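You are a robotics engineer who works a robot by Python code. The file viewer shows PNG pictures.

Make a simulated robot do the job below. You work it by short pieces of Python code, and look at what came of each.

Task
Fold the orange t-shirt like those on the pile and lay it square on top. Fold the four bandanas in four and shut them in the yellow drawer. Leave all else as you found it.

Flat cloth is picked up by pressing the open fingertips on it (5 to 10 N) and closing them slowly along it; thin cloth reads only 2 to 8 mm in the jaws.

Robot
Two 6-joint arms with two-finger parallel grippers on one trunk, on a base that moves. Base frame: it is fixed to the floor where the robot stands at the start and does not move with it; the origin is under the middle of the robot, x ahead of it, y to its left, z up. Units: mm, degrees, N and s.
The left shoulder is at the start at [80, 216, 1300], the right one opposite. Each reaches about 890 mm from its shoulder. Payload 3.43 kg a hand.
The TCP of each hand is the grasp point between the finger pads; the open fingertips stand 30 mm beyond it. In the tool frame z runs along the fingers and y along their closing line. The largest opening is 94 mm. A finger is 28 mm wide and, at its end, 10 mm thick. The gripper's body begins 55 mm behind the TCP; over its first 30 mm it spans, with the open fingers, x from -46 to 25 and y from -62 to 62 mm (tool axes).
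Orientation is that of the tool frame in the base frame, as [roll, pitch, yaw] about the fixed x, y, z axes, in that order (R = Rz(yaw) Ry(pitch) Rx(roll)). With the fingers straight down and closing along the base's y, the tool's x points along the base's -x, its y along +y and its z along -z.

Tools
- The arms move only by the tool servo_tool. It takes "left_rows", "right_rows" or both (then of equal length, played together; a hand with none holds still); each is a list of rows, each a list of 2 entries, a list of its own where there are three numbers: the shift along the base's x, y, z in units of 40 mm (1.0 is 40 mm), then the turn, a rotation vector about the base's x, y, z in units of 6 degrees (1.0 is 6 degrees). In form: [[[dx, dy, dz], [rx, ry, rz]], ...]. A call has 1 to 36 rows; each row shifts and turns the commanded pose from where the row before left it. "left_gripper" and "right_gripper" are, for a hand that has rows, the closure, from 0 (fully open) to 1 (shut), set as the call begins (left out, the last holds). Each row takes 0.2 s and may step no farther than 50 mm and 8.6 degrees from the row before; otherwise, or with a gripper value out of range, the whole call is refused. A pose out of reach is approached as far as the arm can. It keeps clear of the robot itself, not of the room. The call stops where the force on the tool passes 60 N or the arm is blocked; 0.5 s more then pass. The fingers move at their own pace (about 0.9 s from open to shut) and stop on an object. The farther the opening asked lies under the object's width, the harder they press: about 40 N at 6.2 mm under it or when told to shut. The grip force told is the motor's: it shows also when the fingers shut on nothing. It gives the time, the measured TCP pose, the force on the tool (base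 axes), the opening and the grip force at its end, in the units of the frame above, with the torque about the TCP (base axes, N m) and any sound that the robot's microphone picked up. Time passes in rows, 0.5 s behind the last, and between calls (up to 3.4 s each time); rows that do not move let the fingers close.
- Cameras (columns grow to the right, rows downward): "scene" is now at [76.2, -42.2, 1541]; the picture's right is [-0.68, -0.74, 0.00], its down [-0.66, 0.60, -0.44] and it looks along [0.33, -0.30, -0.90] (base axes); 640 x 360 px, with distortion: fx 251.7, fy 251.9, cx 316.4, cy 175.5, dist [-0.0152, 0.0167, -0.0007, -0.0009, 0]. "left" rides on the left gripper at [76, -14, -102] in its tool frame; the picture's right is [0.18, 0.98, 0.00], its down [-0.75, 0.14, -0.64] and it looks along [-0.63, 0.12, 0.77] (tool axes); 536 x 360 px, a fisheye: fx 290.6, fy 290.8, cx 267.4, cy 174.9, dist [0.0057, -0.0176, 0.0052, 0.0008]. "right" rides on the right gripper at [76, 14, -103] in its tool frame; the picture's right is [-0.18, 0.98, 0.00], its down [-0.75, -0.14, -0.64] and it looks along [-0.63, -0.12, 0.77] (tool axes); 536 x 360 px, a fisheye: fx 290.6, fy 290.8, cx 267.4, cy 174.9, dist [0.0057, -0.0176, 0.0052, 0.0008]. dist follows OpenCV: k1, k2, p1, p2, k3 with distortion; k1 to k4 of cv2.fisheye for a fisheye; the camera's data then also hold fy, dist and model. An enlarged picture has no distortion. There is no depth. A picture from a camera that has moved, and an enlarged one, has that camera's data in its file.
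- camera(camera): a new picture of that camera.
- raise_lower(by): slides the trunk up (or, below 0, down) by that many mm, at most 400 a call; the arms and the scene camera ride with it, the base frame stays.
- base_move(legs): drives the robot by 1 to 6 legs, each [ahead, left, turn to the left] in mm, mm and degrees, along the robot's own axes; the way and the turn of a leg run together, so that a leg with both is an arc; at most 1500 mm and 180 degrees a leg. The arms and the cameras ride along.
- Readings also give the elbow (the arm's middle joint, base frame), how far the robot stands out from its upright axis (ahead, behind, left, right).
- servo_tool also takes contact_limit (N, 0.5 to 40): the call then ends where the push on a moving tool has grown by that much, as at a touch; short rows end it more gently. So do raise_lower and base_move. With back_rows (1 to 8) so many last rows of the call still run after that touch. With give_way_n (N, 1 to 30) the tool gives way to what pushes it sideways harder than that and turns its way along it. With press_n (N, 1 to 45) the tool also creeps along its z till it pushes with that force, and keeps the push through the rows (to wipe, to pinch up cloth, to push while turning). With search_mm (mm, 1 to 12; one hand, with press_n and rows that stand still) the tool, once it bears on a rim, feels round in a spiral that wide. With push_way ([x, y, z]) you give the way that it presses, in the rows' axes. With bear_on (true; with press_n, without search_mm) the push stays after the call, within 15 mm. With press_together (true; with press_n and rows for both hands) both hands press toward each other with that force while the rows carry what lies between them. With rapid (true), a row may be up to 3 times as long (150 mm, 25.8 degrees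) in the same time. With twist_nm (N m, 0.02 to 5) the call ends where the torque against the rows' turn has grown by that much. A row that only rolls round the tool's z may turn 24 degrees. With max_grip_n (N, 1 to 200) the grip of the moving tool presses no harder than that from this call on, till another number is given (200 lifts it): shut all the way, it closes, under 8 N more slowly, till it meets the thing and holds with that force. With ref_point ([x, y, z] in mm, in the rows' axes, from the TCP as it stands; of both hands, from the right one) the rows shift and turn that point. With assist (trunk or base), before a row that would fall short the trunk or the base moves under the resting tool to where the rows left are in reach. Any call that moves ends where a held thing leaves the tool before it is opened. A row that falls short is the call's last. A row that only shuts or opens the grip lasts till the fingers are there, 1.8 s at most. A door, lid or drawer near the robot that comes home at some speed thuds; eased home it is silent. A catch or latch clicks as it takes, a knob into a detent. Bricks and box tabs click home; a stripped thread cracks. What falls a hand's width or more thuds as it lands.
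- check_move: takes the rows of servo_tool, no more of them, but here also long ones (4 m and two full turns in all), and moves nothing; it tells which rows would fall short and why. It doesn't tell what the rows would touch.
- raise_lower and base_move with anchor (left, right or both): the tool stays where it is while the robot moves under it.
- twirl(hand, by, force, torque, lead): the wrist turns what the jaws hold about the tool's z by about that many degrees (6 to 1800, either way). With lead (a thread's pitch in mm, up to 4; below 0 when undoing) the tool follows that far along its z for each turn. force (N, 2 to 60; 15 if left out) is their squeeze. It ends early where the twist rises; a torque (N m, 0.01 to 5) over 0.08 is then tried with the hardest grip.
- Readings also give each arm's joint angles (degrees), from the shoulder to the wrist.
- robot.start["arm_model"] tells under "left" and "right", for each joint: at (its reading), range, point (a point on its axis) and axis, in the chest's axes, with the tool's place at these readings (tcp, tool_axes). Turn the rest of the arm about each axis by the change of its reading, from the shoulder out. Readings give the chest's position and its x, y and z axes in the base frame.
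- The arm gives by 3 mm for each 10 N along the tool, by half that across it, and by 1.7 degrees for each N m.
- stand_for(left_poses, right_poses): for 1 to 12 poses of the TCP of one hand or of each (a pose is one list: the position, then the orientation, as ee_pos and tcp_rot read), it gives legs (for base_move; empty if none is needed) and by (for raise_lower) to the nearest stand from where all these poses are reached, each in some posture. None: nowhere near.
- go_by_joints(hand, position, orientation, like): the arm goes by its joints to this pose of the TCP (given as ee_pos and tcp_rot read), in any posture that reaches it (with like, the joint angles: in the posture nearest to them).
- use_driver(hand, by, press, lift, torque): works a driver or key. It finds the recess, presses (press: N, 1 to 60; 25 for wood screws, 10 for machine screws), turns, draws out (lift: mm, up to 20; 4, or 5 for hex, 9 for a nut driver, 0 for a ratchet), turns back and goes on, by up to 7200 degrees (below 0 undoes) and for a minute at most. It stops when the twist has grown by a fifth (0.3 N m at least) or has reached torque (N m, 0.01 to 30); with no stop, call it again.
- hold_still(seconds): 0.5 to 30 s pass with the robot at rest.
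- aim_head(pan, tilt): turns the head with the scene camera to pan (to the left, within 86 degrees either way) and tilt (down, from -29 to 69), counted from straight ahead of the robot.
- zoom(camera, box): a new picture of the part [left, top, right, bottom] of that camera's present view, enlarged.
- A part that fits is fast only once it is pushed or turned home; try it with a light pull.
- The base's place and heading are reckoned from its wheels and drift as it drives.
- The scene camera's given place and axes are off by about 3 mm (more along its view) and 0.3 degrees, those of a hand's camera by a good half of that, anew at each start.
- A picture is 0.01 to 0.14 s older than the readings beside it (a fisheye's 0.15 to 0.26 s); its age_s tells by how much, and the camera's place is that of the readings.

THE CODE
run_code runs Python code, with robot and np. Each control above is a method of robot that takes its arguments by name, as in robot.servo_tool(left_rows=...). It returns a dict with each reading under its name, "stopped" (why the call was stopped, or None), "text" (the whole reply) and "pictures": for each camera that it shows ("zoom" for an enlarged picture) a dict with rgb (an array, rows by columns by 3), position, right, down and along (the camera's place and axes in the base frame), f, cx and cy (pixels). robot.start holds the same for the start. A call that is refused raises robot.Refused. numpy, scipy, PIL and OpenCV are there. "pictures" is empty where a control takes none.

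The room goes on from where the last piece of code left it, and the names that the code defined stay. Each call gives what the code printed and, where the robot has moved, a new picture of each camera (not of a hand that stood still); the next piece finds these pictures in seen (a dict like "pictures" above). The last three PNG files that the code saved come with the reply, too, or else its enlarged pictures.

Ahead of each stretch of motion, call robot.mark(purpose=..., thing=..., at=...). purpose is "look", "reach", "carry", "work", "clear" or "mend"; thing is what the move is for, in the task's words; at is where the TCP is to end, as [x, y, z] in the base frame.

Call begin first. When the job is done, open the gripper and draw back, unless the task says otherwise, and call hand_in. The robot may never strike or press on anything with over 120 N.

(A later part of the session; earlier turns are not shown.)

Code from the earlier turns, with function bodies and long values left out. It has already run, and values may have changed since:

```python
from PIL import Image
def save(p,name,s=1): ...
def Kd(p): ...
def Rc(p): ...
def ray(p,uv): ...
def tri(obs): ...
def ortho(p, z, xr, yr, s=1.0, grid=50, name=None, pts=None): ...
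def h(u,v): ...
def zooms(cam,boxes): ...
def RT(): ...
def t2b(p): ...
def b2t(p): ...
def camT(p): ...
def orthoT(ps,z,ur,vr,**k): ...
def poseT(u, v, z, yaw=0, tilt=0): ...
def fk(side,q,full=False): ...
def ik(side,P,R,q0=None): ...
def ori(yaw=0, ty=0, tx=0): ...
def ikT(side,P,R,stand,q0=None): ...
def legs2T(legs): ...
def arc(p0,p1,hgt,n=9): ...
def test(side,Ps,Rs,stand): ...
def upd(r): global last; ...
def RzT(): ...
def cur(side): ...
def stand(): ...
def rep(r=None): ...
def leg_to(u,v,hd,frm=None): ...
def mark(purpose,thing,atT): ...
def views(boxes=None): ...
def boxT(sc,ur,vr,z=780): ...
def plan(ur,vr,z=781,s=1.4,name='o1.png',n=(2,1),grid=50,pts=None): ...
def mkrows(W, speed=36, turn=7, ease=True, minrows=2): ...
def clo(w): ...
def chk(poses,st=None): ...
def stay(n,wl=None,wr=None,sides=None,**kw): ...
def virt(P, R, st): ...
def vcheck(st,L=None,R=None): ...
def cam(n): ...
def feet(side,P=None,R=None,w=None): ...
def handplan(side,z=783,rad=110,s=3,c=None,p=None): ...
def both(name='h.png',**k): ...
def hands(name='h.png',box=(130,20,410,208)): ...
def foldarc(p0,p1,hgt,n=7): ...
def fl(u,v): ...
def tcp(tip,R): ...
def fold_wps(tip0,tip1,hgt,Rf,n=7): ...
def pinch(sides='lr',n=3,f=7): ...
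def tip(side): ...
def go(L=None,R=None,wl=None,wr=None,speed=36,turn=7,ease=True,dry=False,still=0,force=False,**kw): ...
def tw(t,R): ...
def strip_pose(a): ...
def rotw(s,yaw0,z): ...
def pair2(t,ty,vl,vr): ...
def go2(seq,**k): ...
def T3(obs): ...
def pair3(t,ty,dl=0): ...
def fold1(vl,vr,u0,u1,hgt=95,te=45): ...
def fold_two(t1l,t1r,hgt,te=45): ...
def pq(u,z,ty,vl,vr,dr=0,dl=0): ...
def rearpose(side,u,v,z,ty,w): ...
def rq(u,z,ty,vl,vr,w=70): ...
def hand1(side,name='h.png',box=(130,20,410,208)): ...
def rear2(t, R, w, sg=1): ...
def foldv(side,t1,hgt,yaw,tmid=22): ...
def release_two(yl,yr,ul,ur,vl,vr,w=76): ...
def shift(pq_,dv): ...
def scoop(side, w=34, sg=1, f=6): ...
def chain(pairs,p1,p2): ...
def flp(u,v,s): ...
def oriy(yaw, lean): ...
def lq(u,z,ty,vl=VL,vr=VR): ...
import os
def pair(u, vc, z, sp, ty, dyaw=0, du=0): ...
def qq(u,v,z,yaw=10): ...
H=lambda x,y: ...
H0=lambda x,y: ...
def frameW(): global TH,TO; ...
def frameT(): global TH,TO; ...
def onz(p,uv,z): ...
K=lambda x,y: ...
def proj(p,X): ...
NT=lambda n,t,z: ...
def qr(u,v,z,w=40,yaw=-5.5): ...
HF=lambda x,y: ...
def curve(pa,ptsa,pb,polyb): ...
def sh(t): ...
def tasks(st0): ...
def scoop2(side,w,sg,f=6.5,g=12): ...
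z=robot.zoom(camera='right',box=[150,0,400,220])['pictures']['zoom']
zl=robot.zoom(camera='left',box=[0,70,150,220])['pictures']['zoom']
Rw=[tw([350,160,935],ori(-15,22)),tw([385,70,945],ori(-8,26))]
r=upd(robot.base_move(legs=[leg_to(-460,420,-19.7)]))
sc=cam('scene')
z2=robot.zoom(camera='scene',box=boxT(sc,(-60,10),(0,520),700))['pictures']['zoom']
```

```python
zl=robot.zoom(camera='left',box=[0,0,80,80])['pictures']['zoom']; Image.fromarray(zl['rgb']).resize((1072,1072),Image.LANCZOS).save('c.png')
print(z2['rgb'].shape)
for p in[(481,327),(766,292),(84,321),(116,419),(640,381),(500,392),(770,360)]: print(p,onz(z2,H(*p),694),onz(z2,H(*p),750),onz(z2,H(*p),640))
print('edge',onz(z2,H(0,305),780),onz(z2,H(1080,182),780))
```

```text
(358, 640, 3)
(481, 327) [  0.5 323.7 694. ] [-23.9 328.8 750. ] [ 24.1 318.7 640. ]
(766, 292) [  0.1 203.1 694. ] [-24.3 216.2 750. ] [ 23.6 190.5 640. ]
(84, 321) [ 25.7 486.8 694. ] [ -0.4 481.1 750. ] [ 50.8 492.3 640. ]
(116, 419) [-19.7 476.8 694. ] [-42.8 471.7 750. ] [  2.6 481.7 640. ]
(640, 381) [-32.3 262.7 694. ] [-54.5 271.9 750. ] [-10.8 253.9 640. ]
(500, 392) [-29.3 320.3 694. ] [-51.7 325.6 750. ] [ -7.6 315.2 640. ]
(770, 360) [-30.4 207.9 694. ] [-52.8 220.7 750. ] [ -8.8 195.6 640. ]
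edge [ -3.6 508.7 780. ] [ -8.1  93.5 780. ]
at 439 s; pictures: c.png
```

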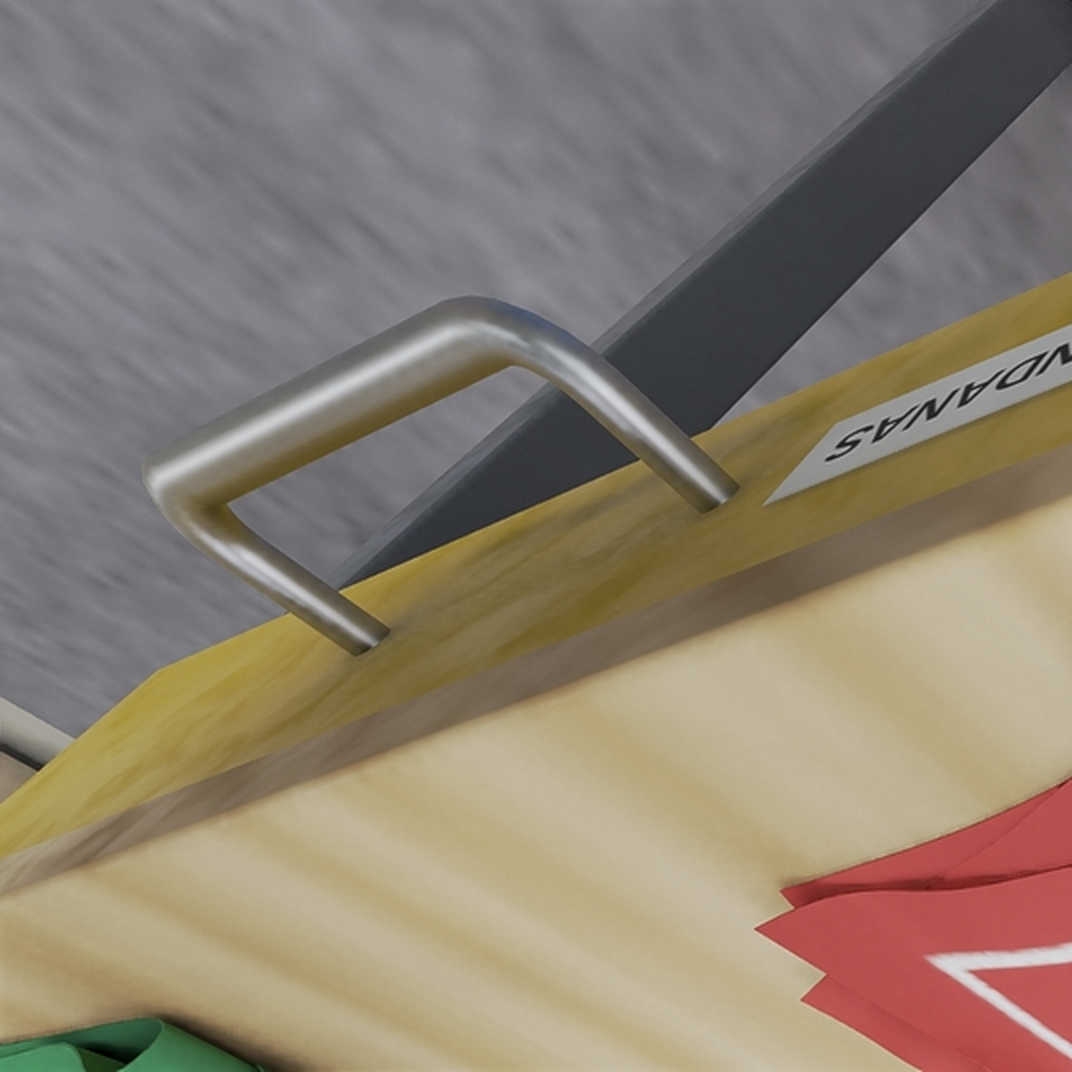

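```python
T3([(z2,H(481,330)),(zl,H(719,498))]); T3([(z2,H(766,295)),(zl,H(372,641))])
T3([(z2,H(420,320)),(zl,H(763,504))]); T3([(z2,H(420,351)),(zl,H(836,422))])
curve(z2,[H(560,388),H(640,379),H(720,370)],zl,[H(440,345),H(190,480)])
```

```text
[  1.3 323.4 692.1] [1.2, 1.2]
[  0.7 202.8 692.8] [1.3, 1.3]
[  1.4 349.1 708.6] [0.8, 0.8]
[  1.4 349.  676.6] [0.7, 0.7]
[280. 194.] [-30.6 295.6 693. ] [0.1, 0.1]
[320. 189.] [-30.4 262.1 691.7] [0.1, 0.1]
[360. 185.] [-29.5 227.9 687.4] [0.2, 0.2]
at 439 s; pictures: none, as the robot has not moved
```

```python
def onbar(u,ty,back=0,v=288,z=692):
    R=ori(-90,ty); return tw(np.array([u,v,z])+R.apply([0,0,12-back]),R)
Lw=[tw([20,500,870],ori(-55,28)),tw([-48,380,800],ori(-82,32)),onbar(-31,36,55)]
pull=[onbar(-31,36),onbar(-70,30),onbar(-120,18),onbar(-180,6),onbar(-251,0,v=290)]
go(L=Lw+pull,dry=True)
mark('reach','yellow drawer',onbar(-31,36)[0])
go(L=Lw,wl=22,speed=36,turn=8)
zl=robot.zoom(camera='left',box=[150,0,400,220])['pictures']['zoom']; Image.fromarray(zl['rgb'][::-1,::-1]).resize((900,900),Image.LANCZOS).save('c.png')
z2=robot.zoom(camera='scene',box=boxT(cam('scene'),(-120,10),(180,400),700))['pictures']['zoom']; Image.fromarray(z2['rgb']).resize((1280,2*z2['rgb'].shape[0]),Image.LANCZOS).save('a.png')
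```

```text
N 22 model {'left': (np.float64(0.0), 10, 23, [-59.0, -16.0, 0.0, 89.0, -34.0, -108.0, -36.0], [28.0, -2.0, 0.0, 137.0, 12.0, -73.0, -11.0])}
every row is in reach
l P=[-72.5 287.  750.7] z=[0.58, 0.0, -0.81] y=[0.81, 0.0, 0.58] F=[ 2.8 -0.7  2.5] w=23.7 g=0 q=[-49, -4, 0, 99, -34, -82, -20]
r P=[123.7 145.9 971.5] z=[0.44, 0.0, -0.9] y=[0.13, 0.99, 0.07] F=[ 0.   1.6 -0.3] w=2.9 g=24 q=[-15, 30, 0, 96, 2, -100, 4]
stand [-458.5  419.3  -19.8 1293.3] t=442.3
  left joints allow a turn about the tool's z of: [150.0, -190.0]
at 442 s; pictures: scene, left, c.png, a.png
```

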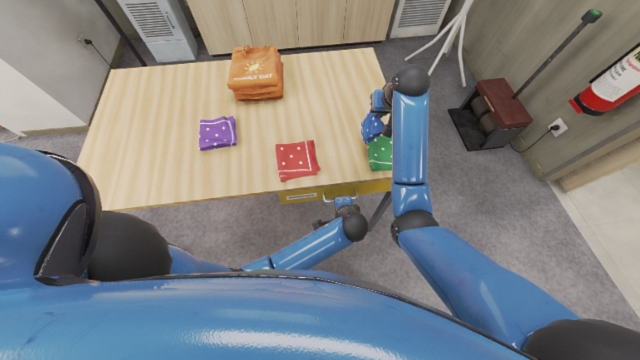

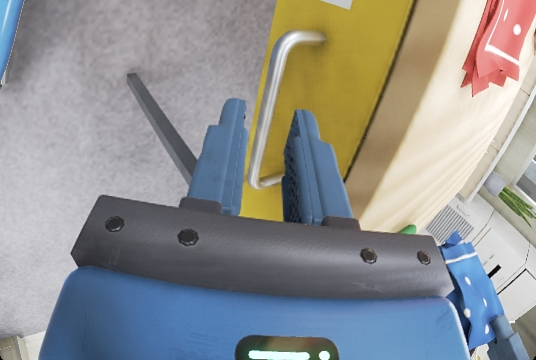

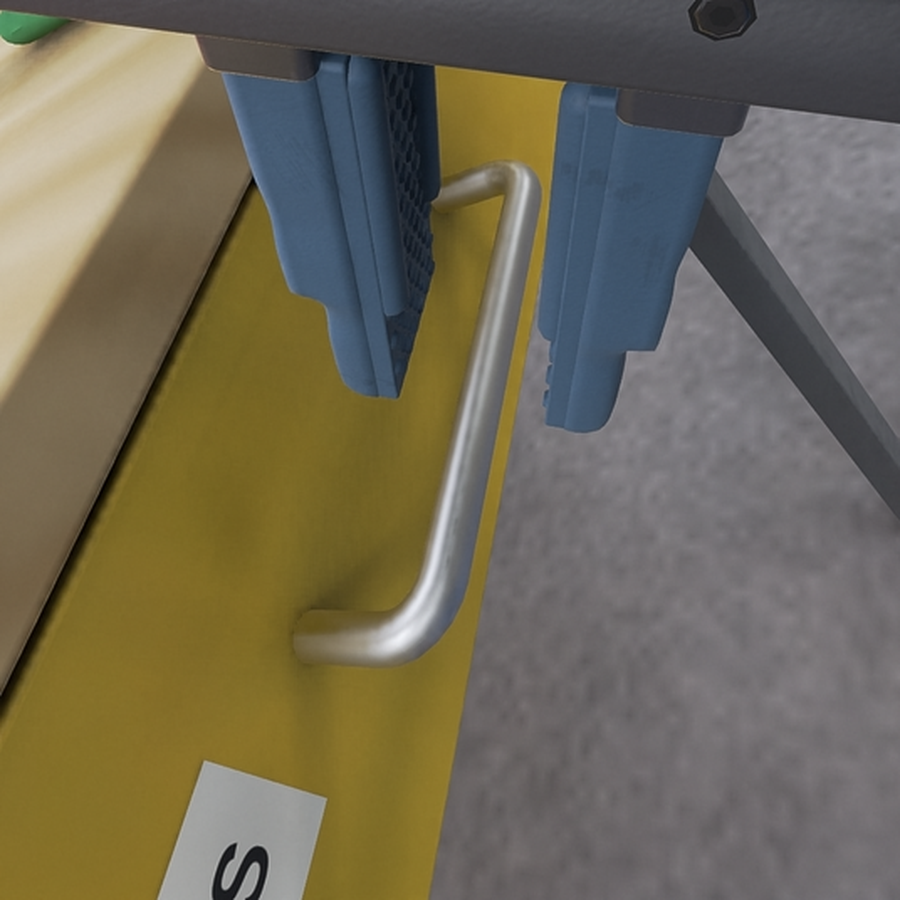

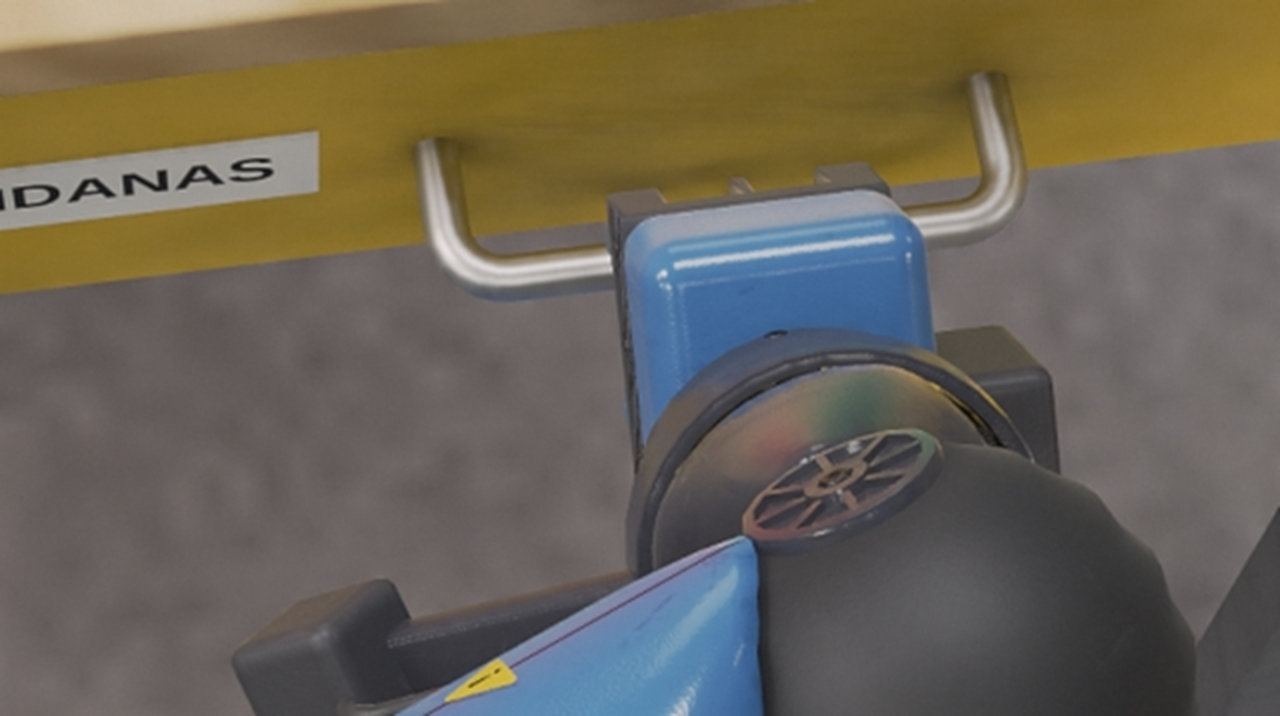

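```python
HG=lambda x,y:(535.25-x*536/900,535.25-y*536/900)
T3([(z2,H(437,145)),(zl,HG(300,638))]); T3([(z2,H(318,131)),(zl,HG(204,761))])
curve(z2,[H(520,276),H(600,268),H(930,226)],zl,[HG(440,590),HG(478,400),HG(520,200)])
```

```text
[ -1.6 326.5 700. ] [2.6, 2.6]
[ -1.6 351.2 713.7] [1.6, 1.6]
[260. 138.] [-33.8 311.2 699. ] [0.1, 0.1]
[300. 134.] [-34.8 294.4 700.2] [0.1, 0.1]
[465. 113.] [-34.6 223.8 699.9] [0.2, 0.2]
at 442 s; pictures: none, as the robot has not moved
```

```python
P,R=cur('left')
go(L=[P+R.apply([0,0.5,51])],wl=19,speed=12,contact_limit=8,max_grip_n=18)
stay(4,wl=0,max_grip_n=18)
zl=robot.zoom(camera='left',box=[180,20,360,200])['pictures']['zoom']; Image.fromarray(zl['rgb'][::-1,::-1]).resize((800,800),Image.LANCZOS).save('c.png')
```

```text
l P=[-41.7 286.9 709. ] z=[0.58, 0.0, -0.81] y=[0.81, 0.0, 0.58] F=[ 2.  -0.4 -0.3] w=18.7 g=0 q=[-44, -2, 0, 88, -34, -73, -20]
r P=[123.7 145.9 971.5] z=[0.44, 0.0, -0.9] y=[0.13, 0.99, 0.07] F=[-0.1  1.4 -0.4] w=2.9 g=24 q=[-15, 30, 0, 96, 2, -100, 4]
stand [-458.5  419.3  -19.8 1293.3] t=444.7
  left joints allow a turn about the tool's z of: [150.0, -190.0]
l P=[-40.9 286.7 710.7] z=[0.59, 0.0, -0.81] y=[0.81, 0.0, 0.59] F=[6.4 0.4 2.8] w=9.9 g=15 q=[-44, -2, 0, 89, -34, -73, -19]
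r P=[124.  146.1 971.4] z=[0.44, 0.0, -0.9] y=[0.13, 0.99, 0.06] F=[-0.1  1.5 -0.3] w=2.9 g=24 q=[-15, 30, 0, 96, 2, -100, 4]
stand [-458.3  419.6  -19.8 1293.3] t=446.5
  left joints allow a turn about the tool's z of: [150.0, -190.0]
at 447 s; pictures: scene, left, c.png
```

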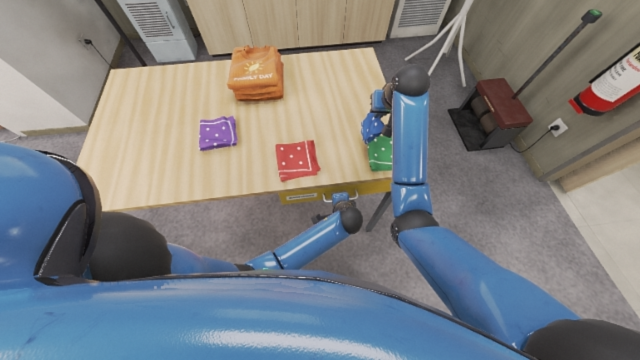

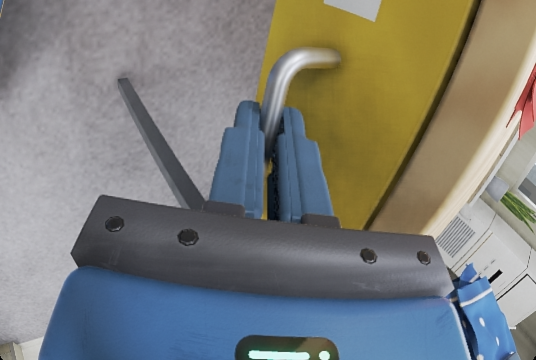

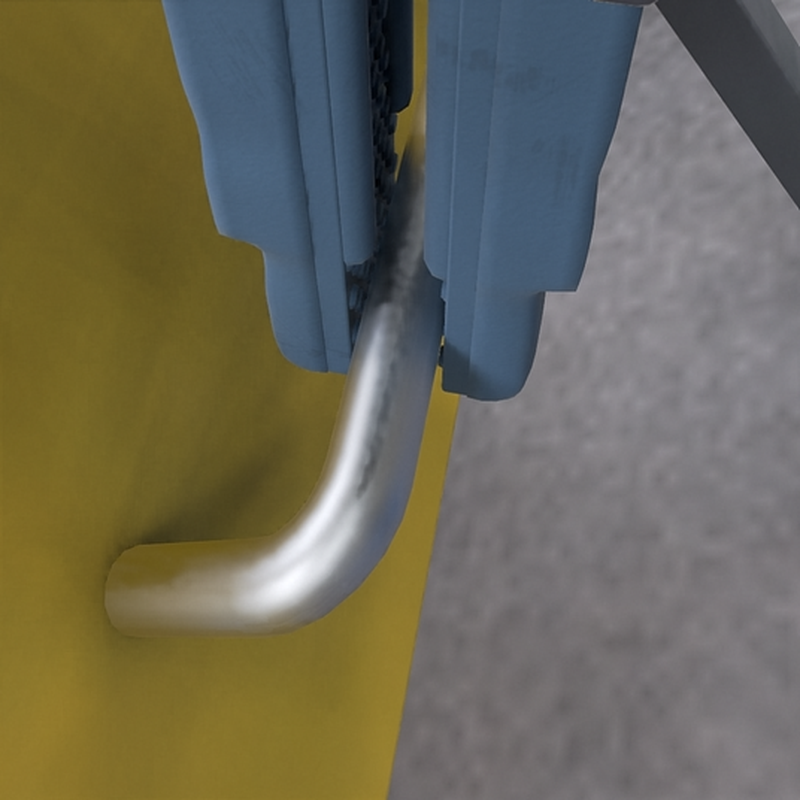

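```python
P,R=cur('left'); bar=P+R.apply([0,0,17]); print(bar)
def barpose(du,ty,dv=0):
    R=ori(-90,ty); return (bar+[du,dv,0]-R.apply([0,0,17]),R)
pull=[barpose(-35,33,.2),barpose(-85,21,.5),barpose(-150,8,.9),barpose(-220,0,1.3)]
mark('work','yellow drawer',pull[-1][0])
r=go(L=pull,speed=18,turn=4)
print(r['text'][-400:])
```

```text
[-30.9 286.7 697. ]
l P=[-250.6  288.   714.1] z=[0.0, -0.01, -1.0] y=[1.0, 0.01, 0.0] F=[ 3.9 -1.3  0.9] w=9.9 g=16 q=[-59, -7, 0, 102, 0, -95, -11]
r P=[124.  146.  971.3] z=[0.44, 0.0, -0.9] y=[0.13, 0.99, 0.07] F=[-0.2  1.6 -0.4] w=2.9 g=24 q=[-15, 30, 0, 96, 2, -100, 4]
stand [-458.1  419.4  -19.8 1293.2] t=449.7
  left joints allow a turn about the tool's z of: [160.0, -180.0]
-100.1, 4.2]
right_elbow: [218.0, -317.0, 998.0]
left joints allow a turn about the tool's z of: [160.0, -180.0]
trunk travel left (down, up): [-625.0, 215.0]
robot x, y, heading: [71.6, -18.0, -34.8]
stands out: [670.0, 390.0, 360.0, 380.0]
chest position: [75.4, -21.5, 1293.2]
chest axes: [[0.8219, -0.5696, -0.0006], [0.5696, 0.8219, -0.0001], [0.0005, -0.0002, 1.0]]
head pan, tilt: [12.0, 62.0]
at 450 s; pictures: scene, left
```

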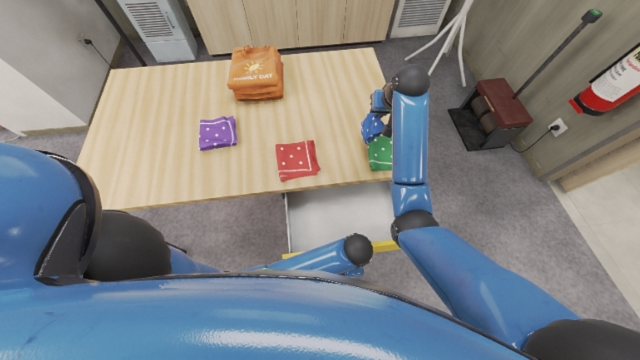

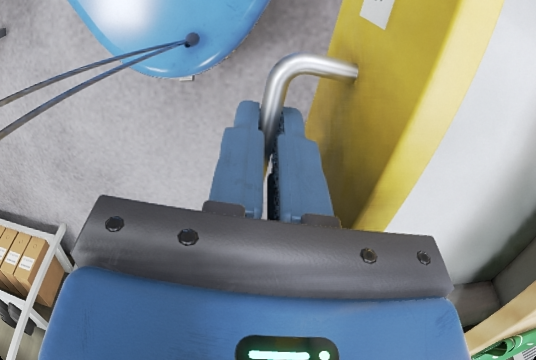

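```python
mark('clear','yellow drawer',[-130,420,870])
stay(2,wl=22,max_grip_n=200)
Lw=[tw([-250,289,735],ori(-90,0)),tw([-236,305,785],ori(-85,3)),tw([-175,375,822],ori(-66,10)),tw([-115,430,840],ori(-48,16))]
go(L=Lw,speed=34,turn=8)
sc=cam('scene'); z2=robot.zoom(camera='scene',box=[265,170,425,275])['pictures']['zoom']; Image.fromarray(z2['rgb']).resize((1280,2*z2['rgb'].shape[0]),Image.LANCZOS).save('a.png')
pl=cam('left'); Image.fromarray(pl['rgb']).resize((1072,720),Image.LANCZOS).save('c.png'); print(z2['rgb'].shape)
```

```text
l P=[-250.4  288.   713.8] z=[0.0, -0.01, -1.0] y=[1.0, 0.01, 0.0] F=[-0.4 -0.4 -1.5] w=21.9 g=0 q=[-59, -7, 0, 102, 0, -94, -11]
r P=[123.7 146.  971.6] z=[0.44, 0.0, -0.9] y=[0.13, 0.99, 0.07] F=[-0.2  1.7 -0.4] w=2.9 g=24 q=[-15, 30, 0, 96, 2, -100, 4]
stand [-458.6  419.4  -19.8 1293.2] t=450.8
  left joints allow a turn about the tool's z of: [160.0, -180.0]
l P=[-124.6  429.6  867. ] z=[0.27, -0.0, -0.96] y=[0.72, 0.66, 0.2] F=[ 1.8  0.6 -0.8] w=21.9 g=0 q=[-32, -19, 0, 139, -13, -110, -2]
r P=[123.7 146.  971.6] z=[0.44, 0.0, -0.9] y=[0.13, 0.99, 0.07] F=[-0.2  1.7 -0.3] w=2.9 g=24 q=[-15, 30, 0, 96, 2, -100, 4]
stand [-458.6  419.5  -19.8 1293.3] t=453.9
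  left joints allow a turn about the tool's z of: [170.0, -170.0]
(358, 640, 3)
at 454 s; pictures: scene, left, a.png, c.png
```

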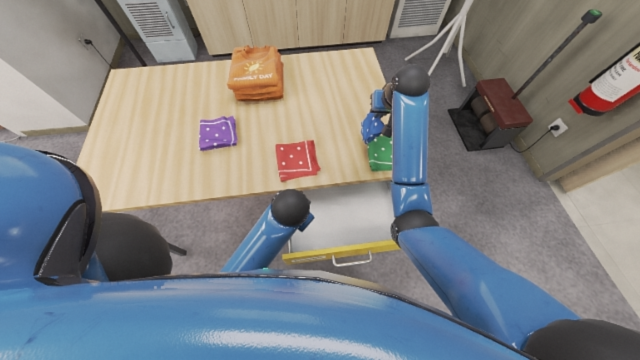

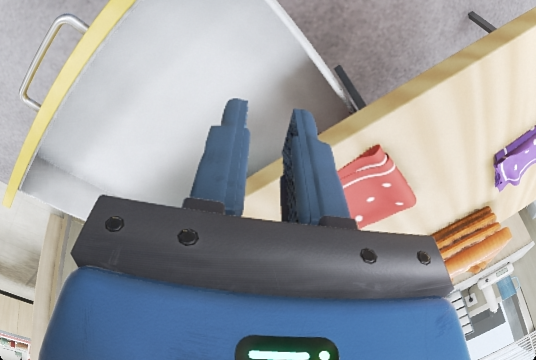

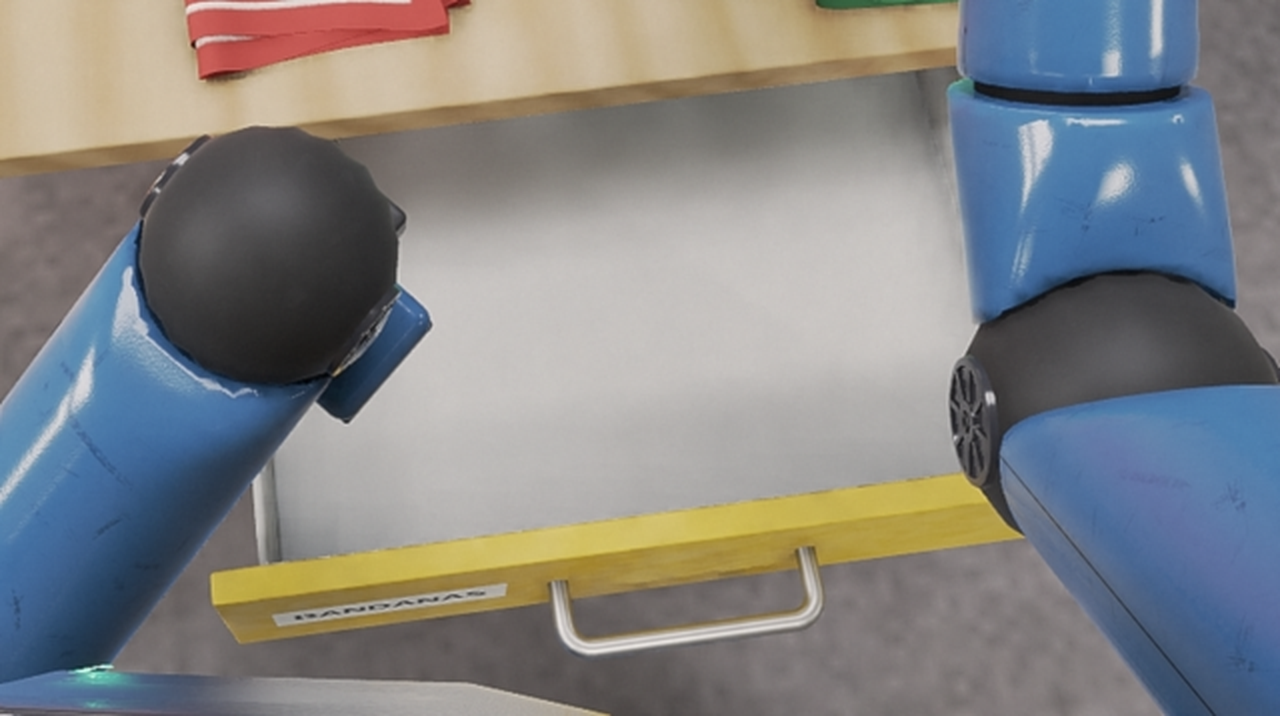

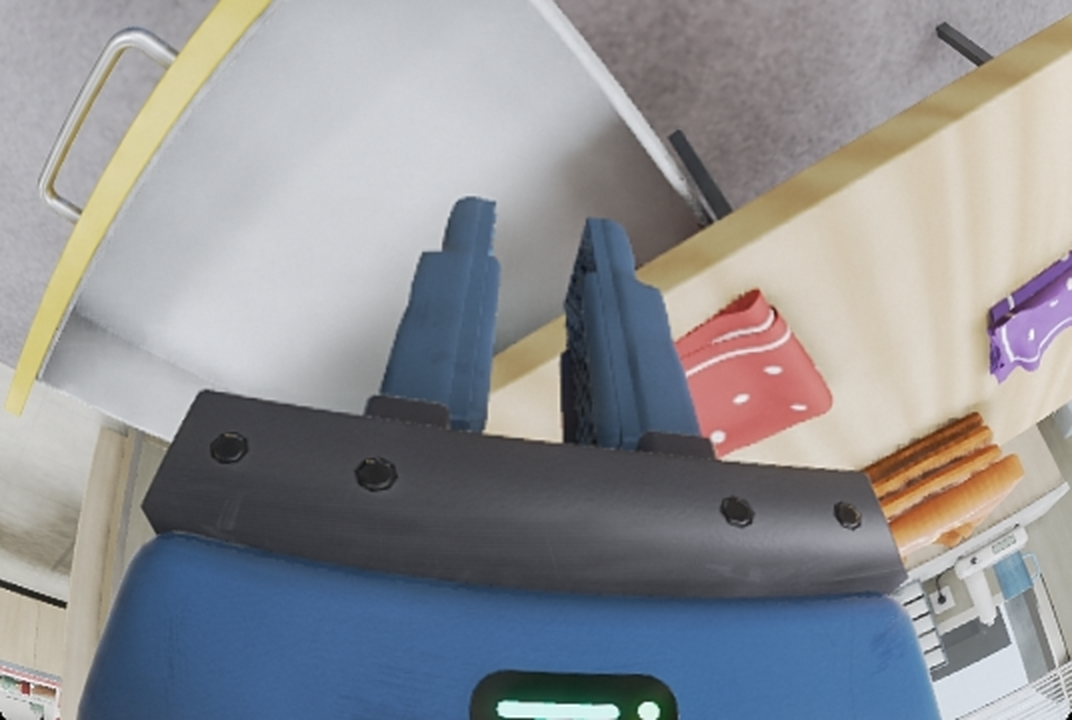

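```python
zl=robot.zoom(camera='left',box=[0,130,110,240])['pictures']['zoom']; Image.fromarray(zl['rgb']).resize((1072,1072),Image.LANCZOS).save('c.png')
print('front top L',onz(z2,H(211,573),750),onz(z2,H(213,606),750),'bottom',onz(z2,H(241,643),636))
print('front top R',onz(pl,H(5,412),750),onz(pl,H(22,415),750))
for zf in(645,655,665,675):
    print(zf,'scene R floor',onz(z2,H(918,75),zf),onz(z2,H(950,200),zf),' L floor',onz(z2,H(280,558),zf),onz(z2,H(273,465),zf),'| left cam R floor',onz(pl,H(78,312),zf),onz(pl,H(200,378),zf))
for zt in(720,730,740):
    print(zt,'scene L top',onz(z2,H(262,562),zt),onz(z2,H(255,490),zt),'| left cam L top',onz(pl,H(545,5),zt),onz(pl,H(670,170),zt),' R top',onz(pl,H(40,381),zt),onz(pl,H(165,438),zt))
```

```text
front top L [-205.8  483.5  750. ] [-220.1  483.7  750. ] bottom [-218.7  483.1  636. ]
front top R [-218.7   48.2  750. ] [-205.    56.4  750. ]
645 scene R floor [ 41.5  65.3 645. ] [-37.5  68.3 645. ]  L floor [-181.8  459.3  645. ] [-134.2  458.6  645. ] | left cam R floor [-190.6   57.1  645. ] [-62.9  51.5 645. ]
655 scene R floor [ 36.9  69.  655. ] [-41.2  72.  655. ]  L floor [-183.8  458.7  655. ] [-136.8  458.   655. ] | left cam R floor [-191.3   70.9  655. ] [-67.8  65.5 655. ]
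665 scene R floor [ 32.3  72.8 665. ] [-44.9  75.8 665. ]  L floor [-185.9  458.   665. ] [-139.4  457.3  665. ] | left cam R floor [-192.    84.7  665. ] [-72.6  79.5 665. ]
675 scene R floor [ 27.8  76.6 675. ] [-48.6  79.5 675. ]  L floor [-188.   457.3  675. ] [-142.   456.7  675. ] | left cam R floor [-192.6   98.5  675. ] [-77.5  93.5 675. ]
720 scene L top [-198.   462.8  720. ] [-164.4  463.2  720. ] | left cam L top [-125.1  464.7  720. ] [-14.9 463.5 720. ]  R top [-200.1   60.2  720. ] [-86.6  60.2 720. ]
730 scene L top [-200.   462.1  730. ] [-166.8  462.5  730. ] | left cam L top [-128.8  465.3  730. ] [-23.5 464.1 730. ]  R top [-200.6   78.3  730. ] [-92.   78.4 730. ]
740 scene L top [-202.1  461.3  740. ] [-169.3  461.7  740. ] | left cam L top [-132.6  465.9  740. ] [-32.  464.7 740. ]  R top [-201.1   96.5  740. ] [-97.4  96.5 740. ]
at 454 s; pictures: c.png
```

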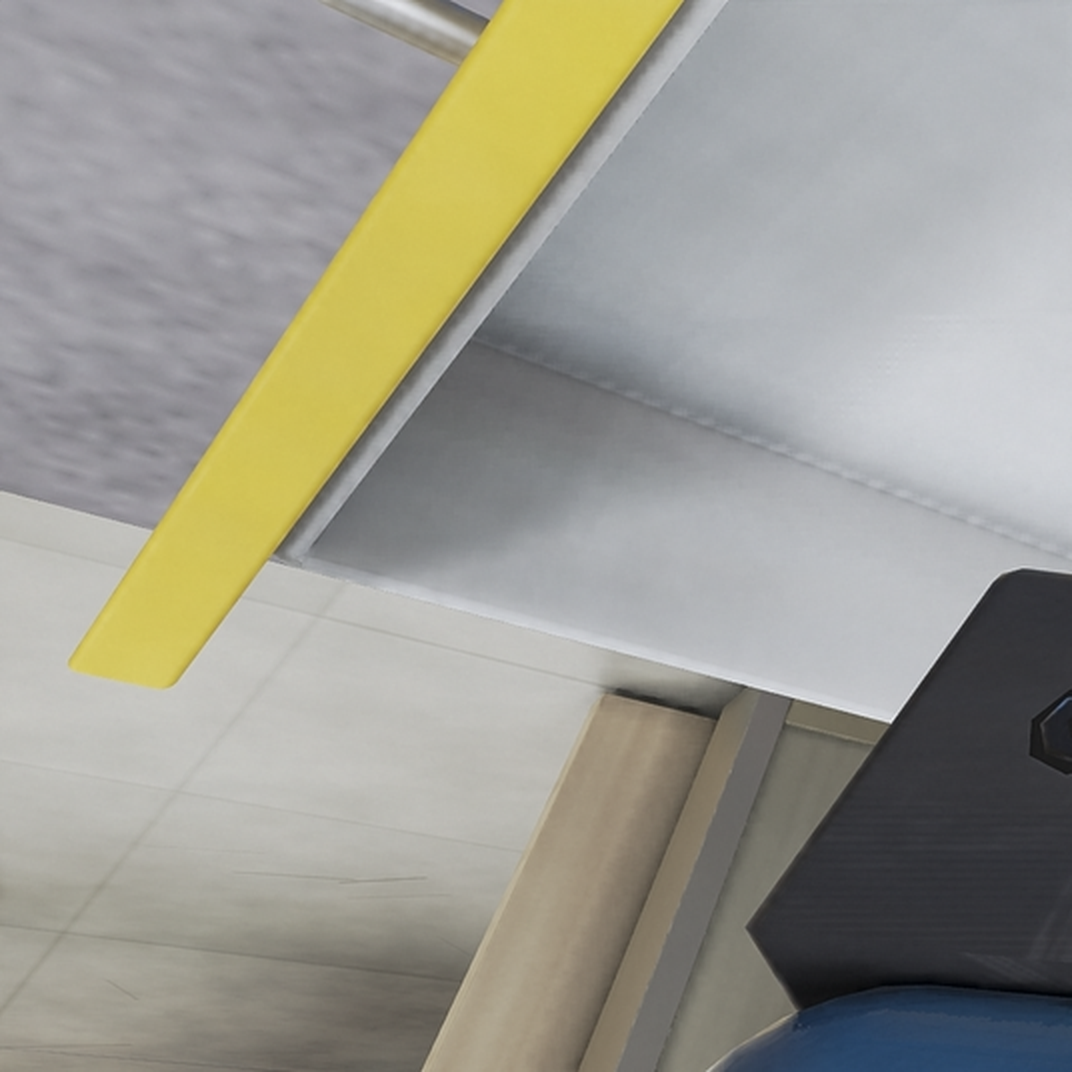

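```python
plan((-20,220),(300,540),783,2.6,'o1.png')
Rw=[tw([30,200,938],ori(-4,28)),tw([-60,240,908],ori(0,27,5)),tw([-112,256,878],ori(0,20,10)),tw([-118,262,830],ori(0,11,15)),tw([-113,262,795],ori(0,5,18))]
Lw=[tw([-50,460,850],ori(-30,20)),tw([30,470,845],ori(-12,14)),tw([90,470,825],ori(0,6)),tw([100,470,815],ori(0,3)),None]
lay=[tw([-110,250,770],ori(0,2,18)),tw([-108,216,728],ori(0,0,16)),tw([-108,180,692],ori(0,0,13)),tw([-108,156,674],ori(0,0,10))]
go(L=Lw+[None]*4,R=Rw+lay,dry=True)
```

```text
N 17 model {'left': (np.float64(0.0), 11, 18, [-32.0, -19.0, 0.0, 103.0, -13.0, -112.0, -2.0], [2.0, 12.0, 0.0, 140.0, -1.0, -105.0, 17.0]), 'right': (np.float64(0.0), 2, 18, [-26.0, -7.0, 0.0, 92.0, -1.0, -107.0, -12.0], [-8.0, 30.0, 0.0, 135.0, 19.0, -94.0, 11.0])}
every row is in reach
at 454 s; pictures: scene, o1.png
```

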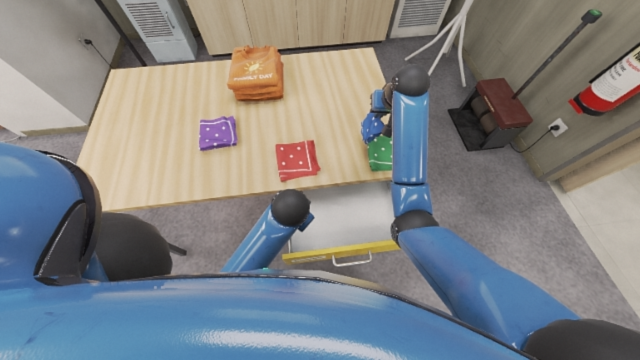

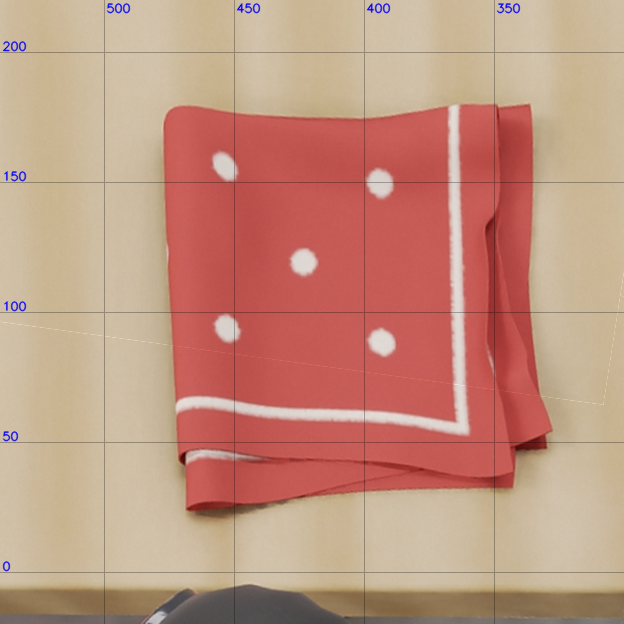

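```python
Lw=[tw([-50,455,850],ori(-30,20)),tw([30,461,845],ori(-10,14)),tw([90,461,825],ori(3,6)),tw([103,461,812],ori(3,0,-2)),None]
mark('carry','blue bandana',lay[-1][0])
go(L=Lw,R=Rw,wl=44,speed=30,turn=7,still=1)
z=robot.zoom(camera='right',box=[110,0,450,240])['pictures']['zoom']; Image.fromarray(z['rgb'][::-1,::-1]).resize((800,800),Image.LANCZOS).save('h.png')
z2=robot.zoom(camera='scene',box=[265,170,425,275])['pictures']['zoom']; Image.fromarray(z2['rgb']).resize((1280,716),Image.LANCZOS).save('a.png')
Image.fromarray(handplan('left',z=786,rad=90,s=3.5,c=[103,440])).save('c.png'); os.remove('/tmp/_t.png')
```

```text
l P=[102.8 461.8 842. ] z=[0.0, -0.03, -1.0] y=[-0.06, 1.0, -0.03] F=[ 1.5  1.3 -1.3] w=43.8 g=0 q=[3, 14, 0, 100, 2, -113, 21]
r P=[-115.3  253.   823.9] z=[0.09, 0.31, -0.95] y=[-0.0, 0.95, 0.31] F=[ 1.2  1.2 -0.3] w=2.9 g=24 q=[-20, -3, 0, 116, 19, -107, 7]
stand [-458.4  419.4  -19.8 1293.3] t=457.1
  left joints allow a turn about the tool's z of: [190.0, -150.0] | right joints allow a turn about the tool's z of: [160.0, -180.0]
at 457 s; pictures: scene, right, left, h.png, a.png, c.png
```

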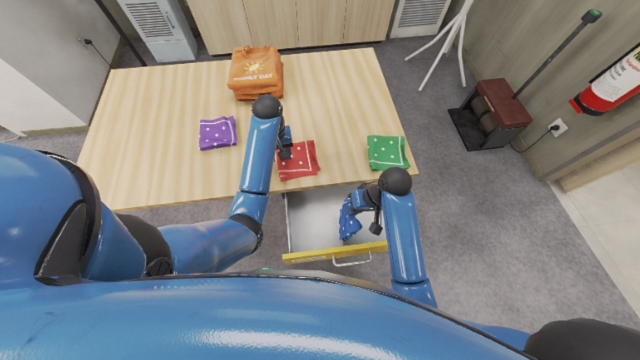

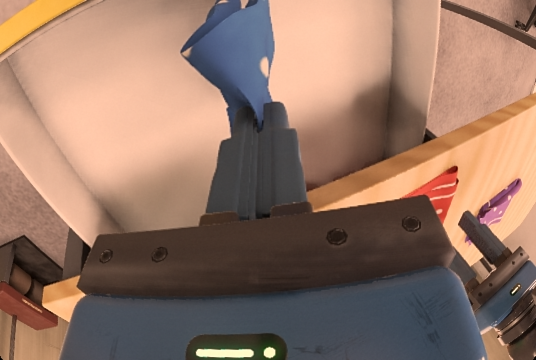

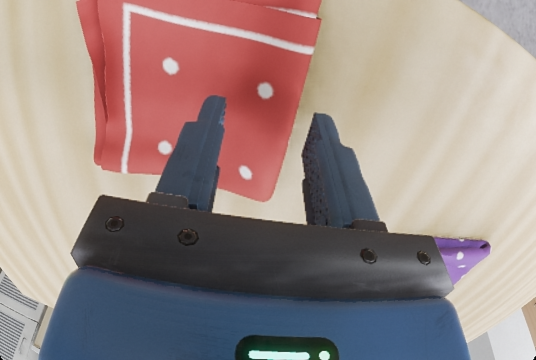

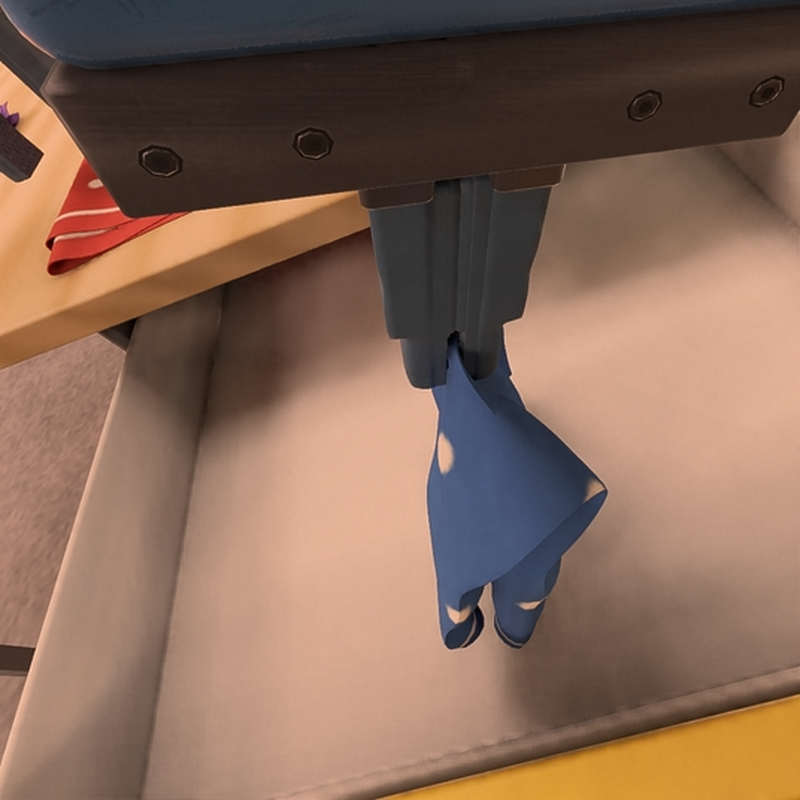

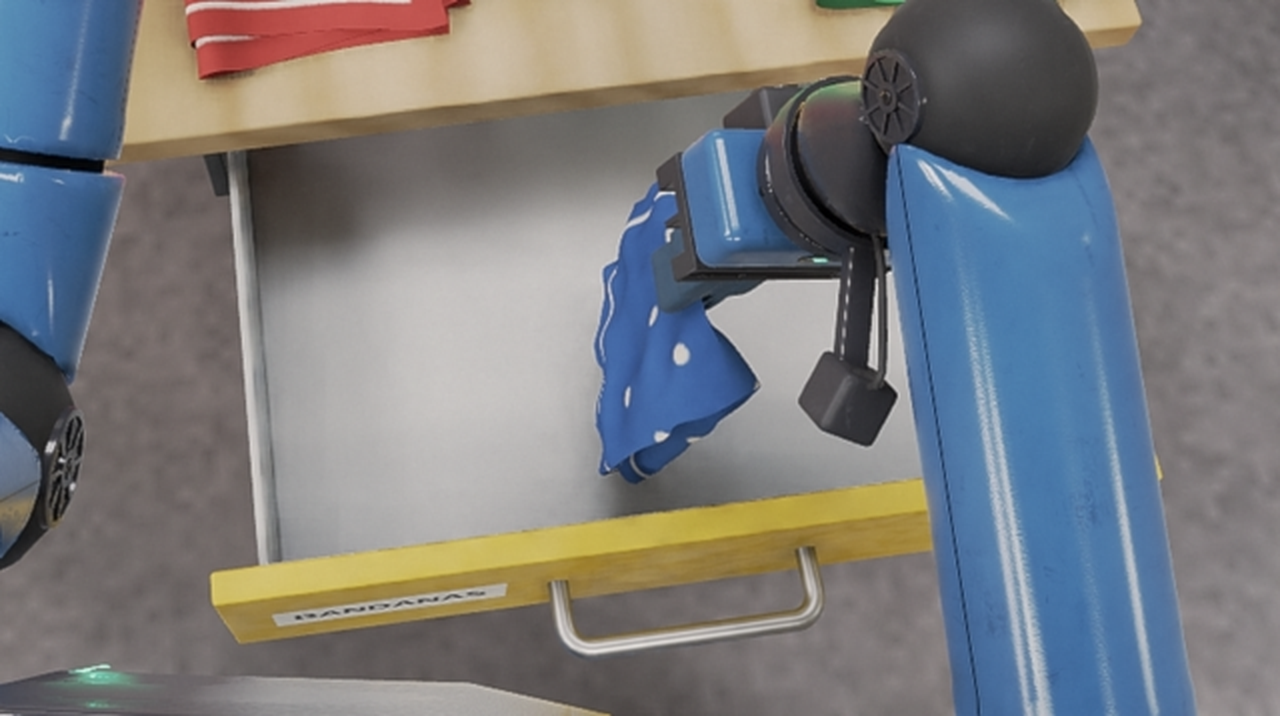

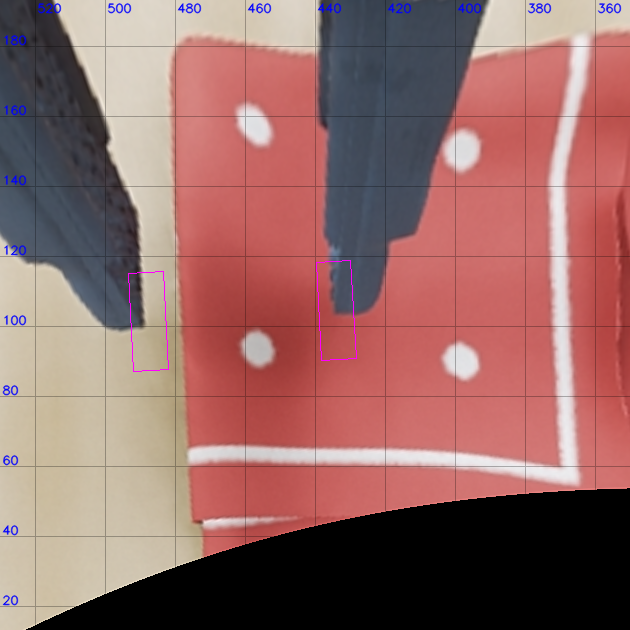

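```python
HK=lambda x,y,n=800:(535.25-x*536/n,535.25-y*536/n)
T3([(z2,H(603,473)),(z,HK(450,648))]); T3([(z2,H(635,483)),(z,HK(519,647))]); T3([(z2,H(759,386)),(z,HK(606,491))]); print(tip('right'))
for zf in(655,660,665): print(zf,onz(z,HK(207,400),zf),onz(z,HK(150,760),zf),onz(z,HK(760,195),zf))
```

```text
[-174.7  297.8  711.3] [2.2, 2.2]
[-176.1  279.7  684.1] [1.7, 1.7]
[-166.   232.3  795.4] [1.8, 1.8]
[-112.8  262.4  795.5]
655 [  7.3 461.2 655. ] [-174.4  462.9  655. ] [  9.7  73.2 655. ]
660 [  3.4 457.  660. ] [-174.9  458.6  660. ] [  5.7  76.3 660. ]
665 [ -0.5 452.7 665. ] [-175.3  454.3  665. ] [  1.8  79.4 665. ]
at 457 s; pictures: none, as the robot has not moved
```

```python
lay=[tw([-108,248,770],ori(0,2,18)),tw([-104,214,728],ori(0,0,16)),tw([-104,178,693],ori(0,0,13)),tw([-104,154,674],ori(0,0,10))]
mark('carry','blue bandana',lay[-1][0])
go(R=lay,speed=18,still=1)
z=robot.zoom(camera='right',box=[110,0,480,240])['pictures']['zoom']; Image.fromarray(z['rgb'][::-1,::-1]).resize((900,900),Image.LANCZOS).save('h.png')
z2=robot.zoom(camera='scene',box=[305,180,410,250])['pictures']['zoom']; Image.fromarray(z2['rgb']).resize((1280,716),Image.LANCZOS).save('a.png')
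```

```text
l P=[102.7 461.8 842.1] z=[0.0, -0.03, -1.0] y=[-0.06, 1.0, -0.03] F=[ 1.5  1.3 -1.2] w=43.8 g=0 q=[3, 14, 0, 100, 2, -113, 21]
r P=[-104.6  149.   703.3] z=[-0.0, 0.17, -0.99] y=[0.0, 0.99, 0.17] F=[ 0.7  0.8 -0.3] w=2.9 g=24 q=[-8, 1, 0, 91, 10, -94, -11]
stand [-458.6  419.6  -19.8 1293.3] t=460.1
  right joints allow a turn about the tool's z of: [180.0, -160.0]
at 460 s; pictures: scene, right, h.png, a.png
```

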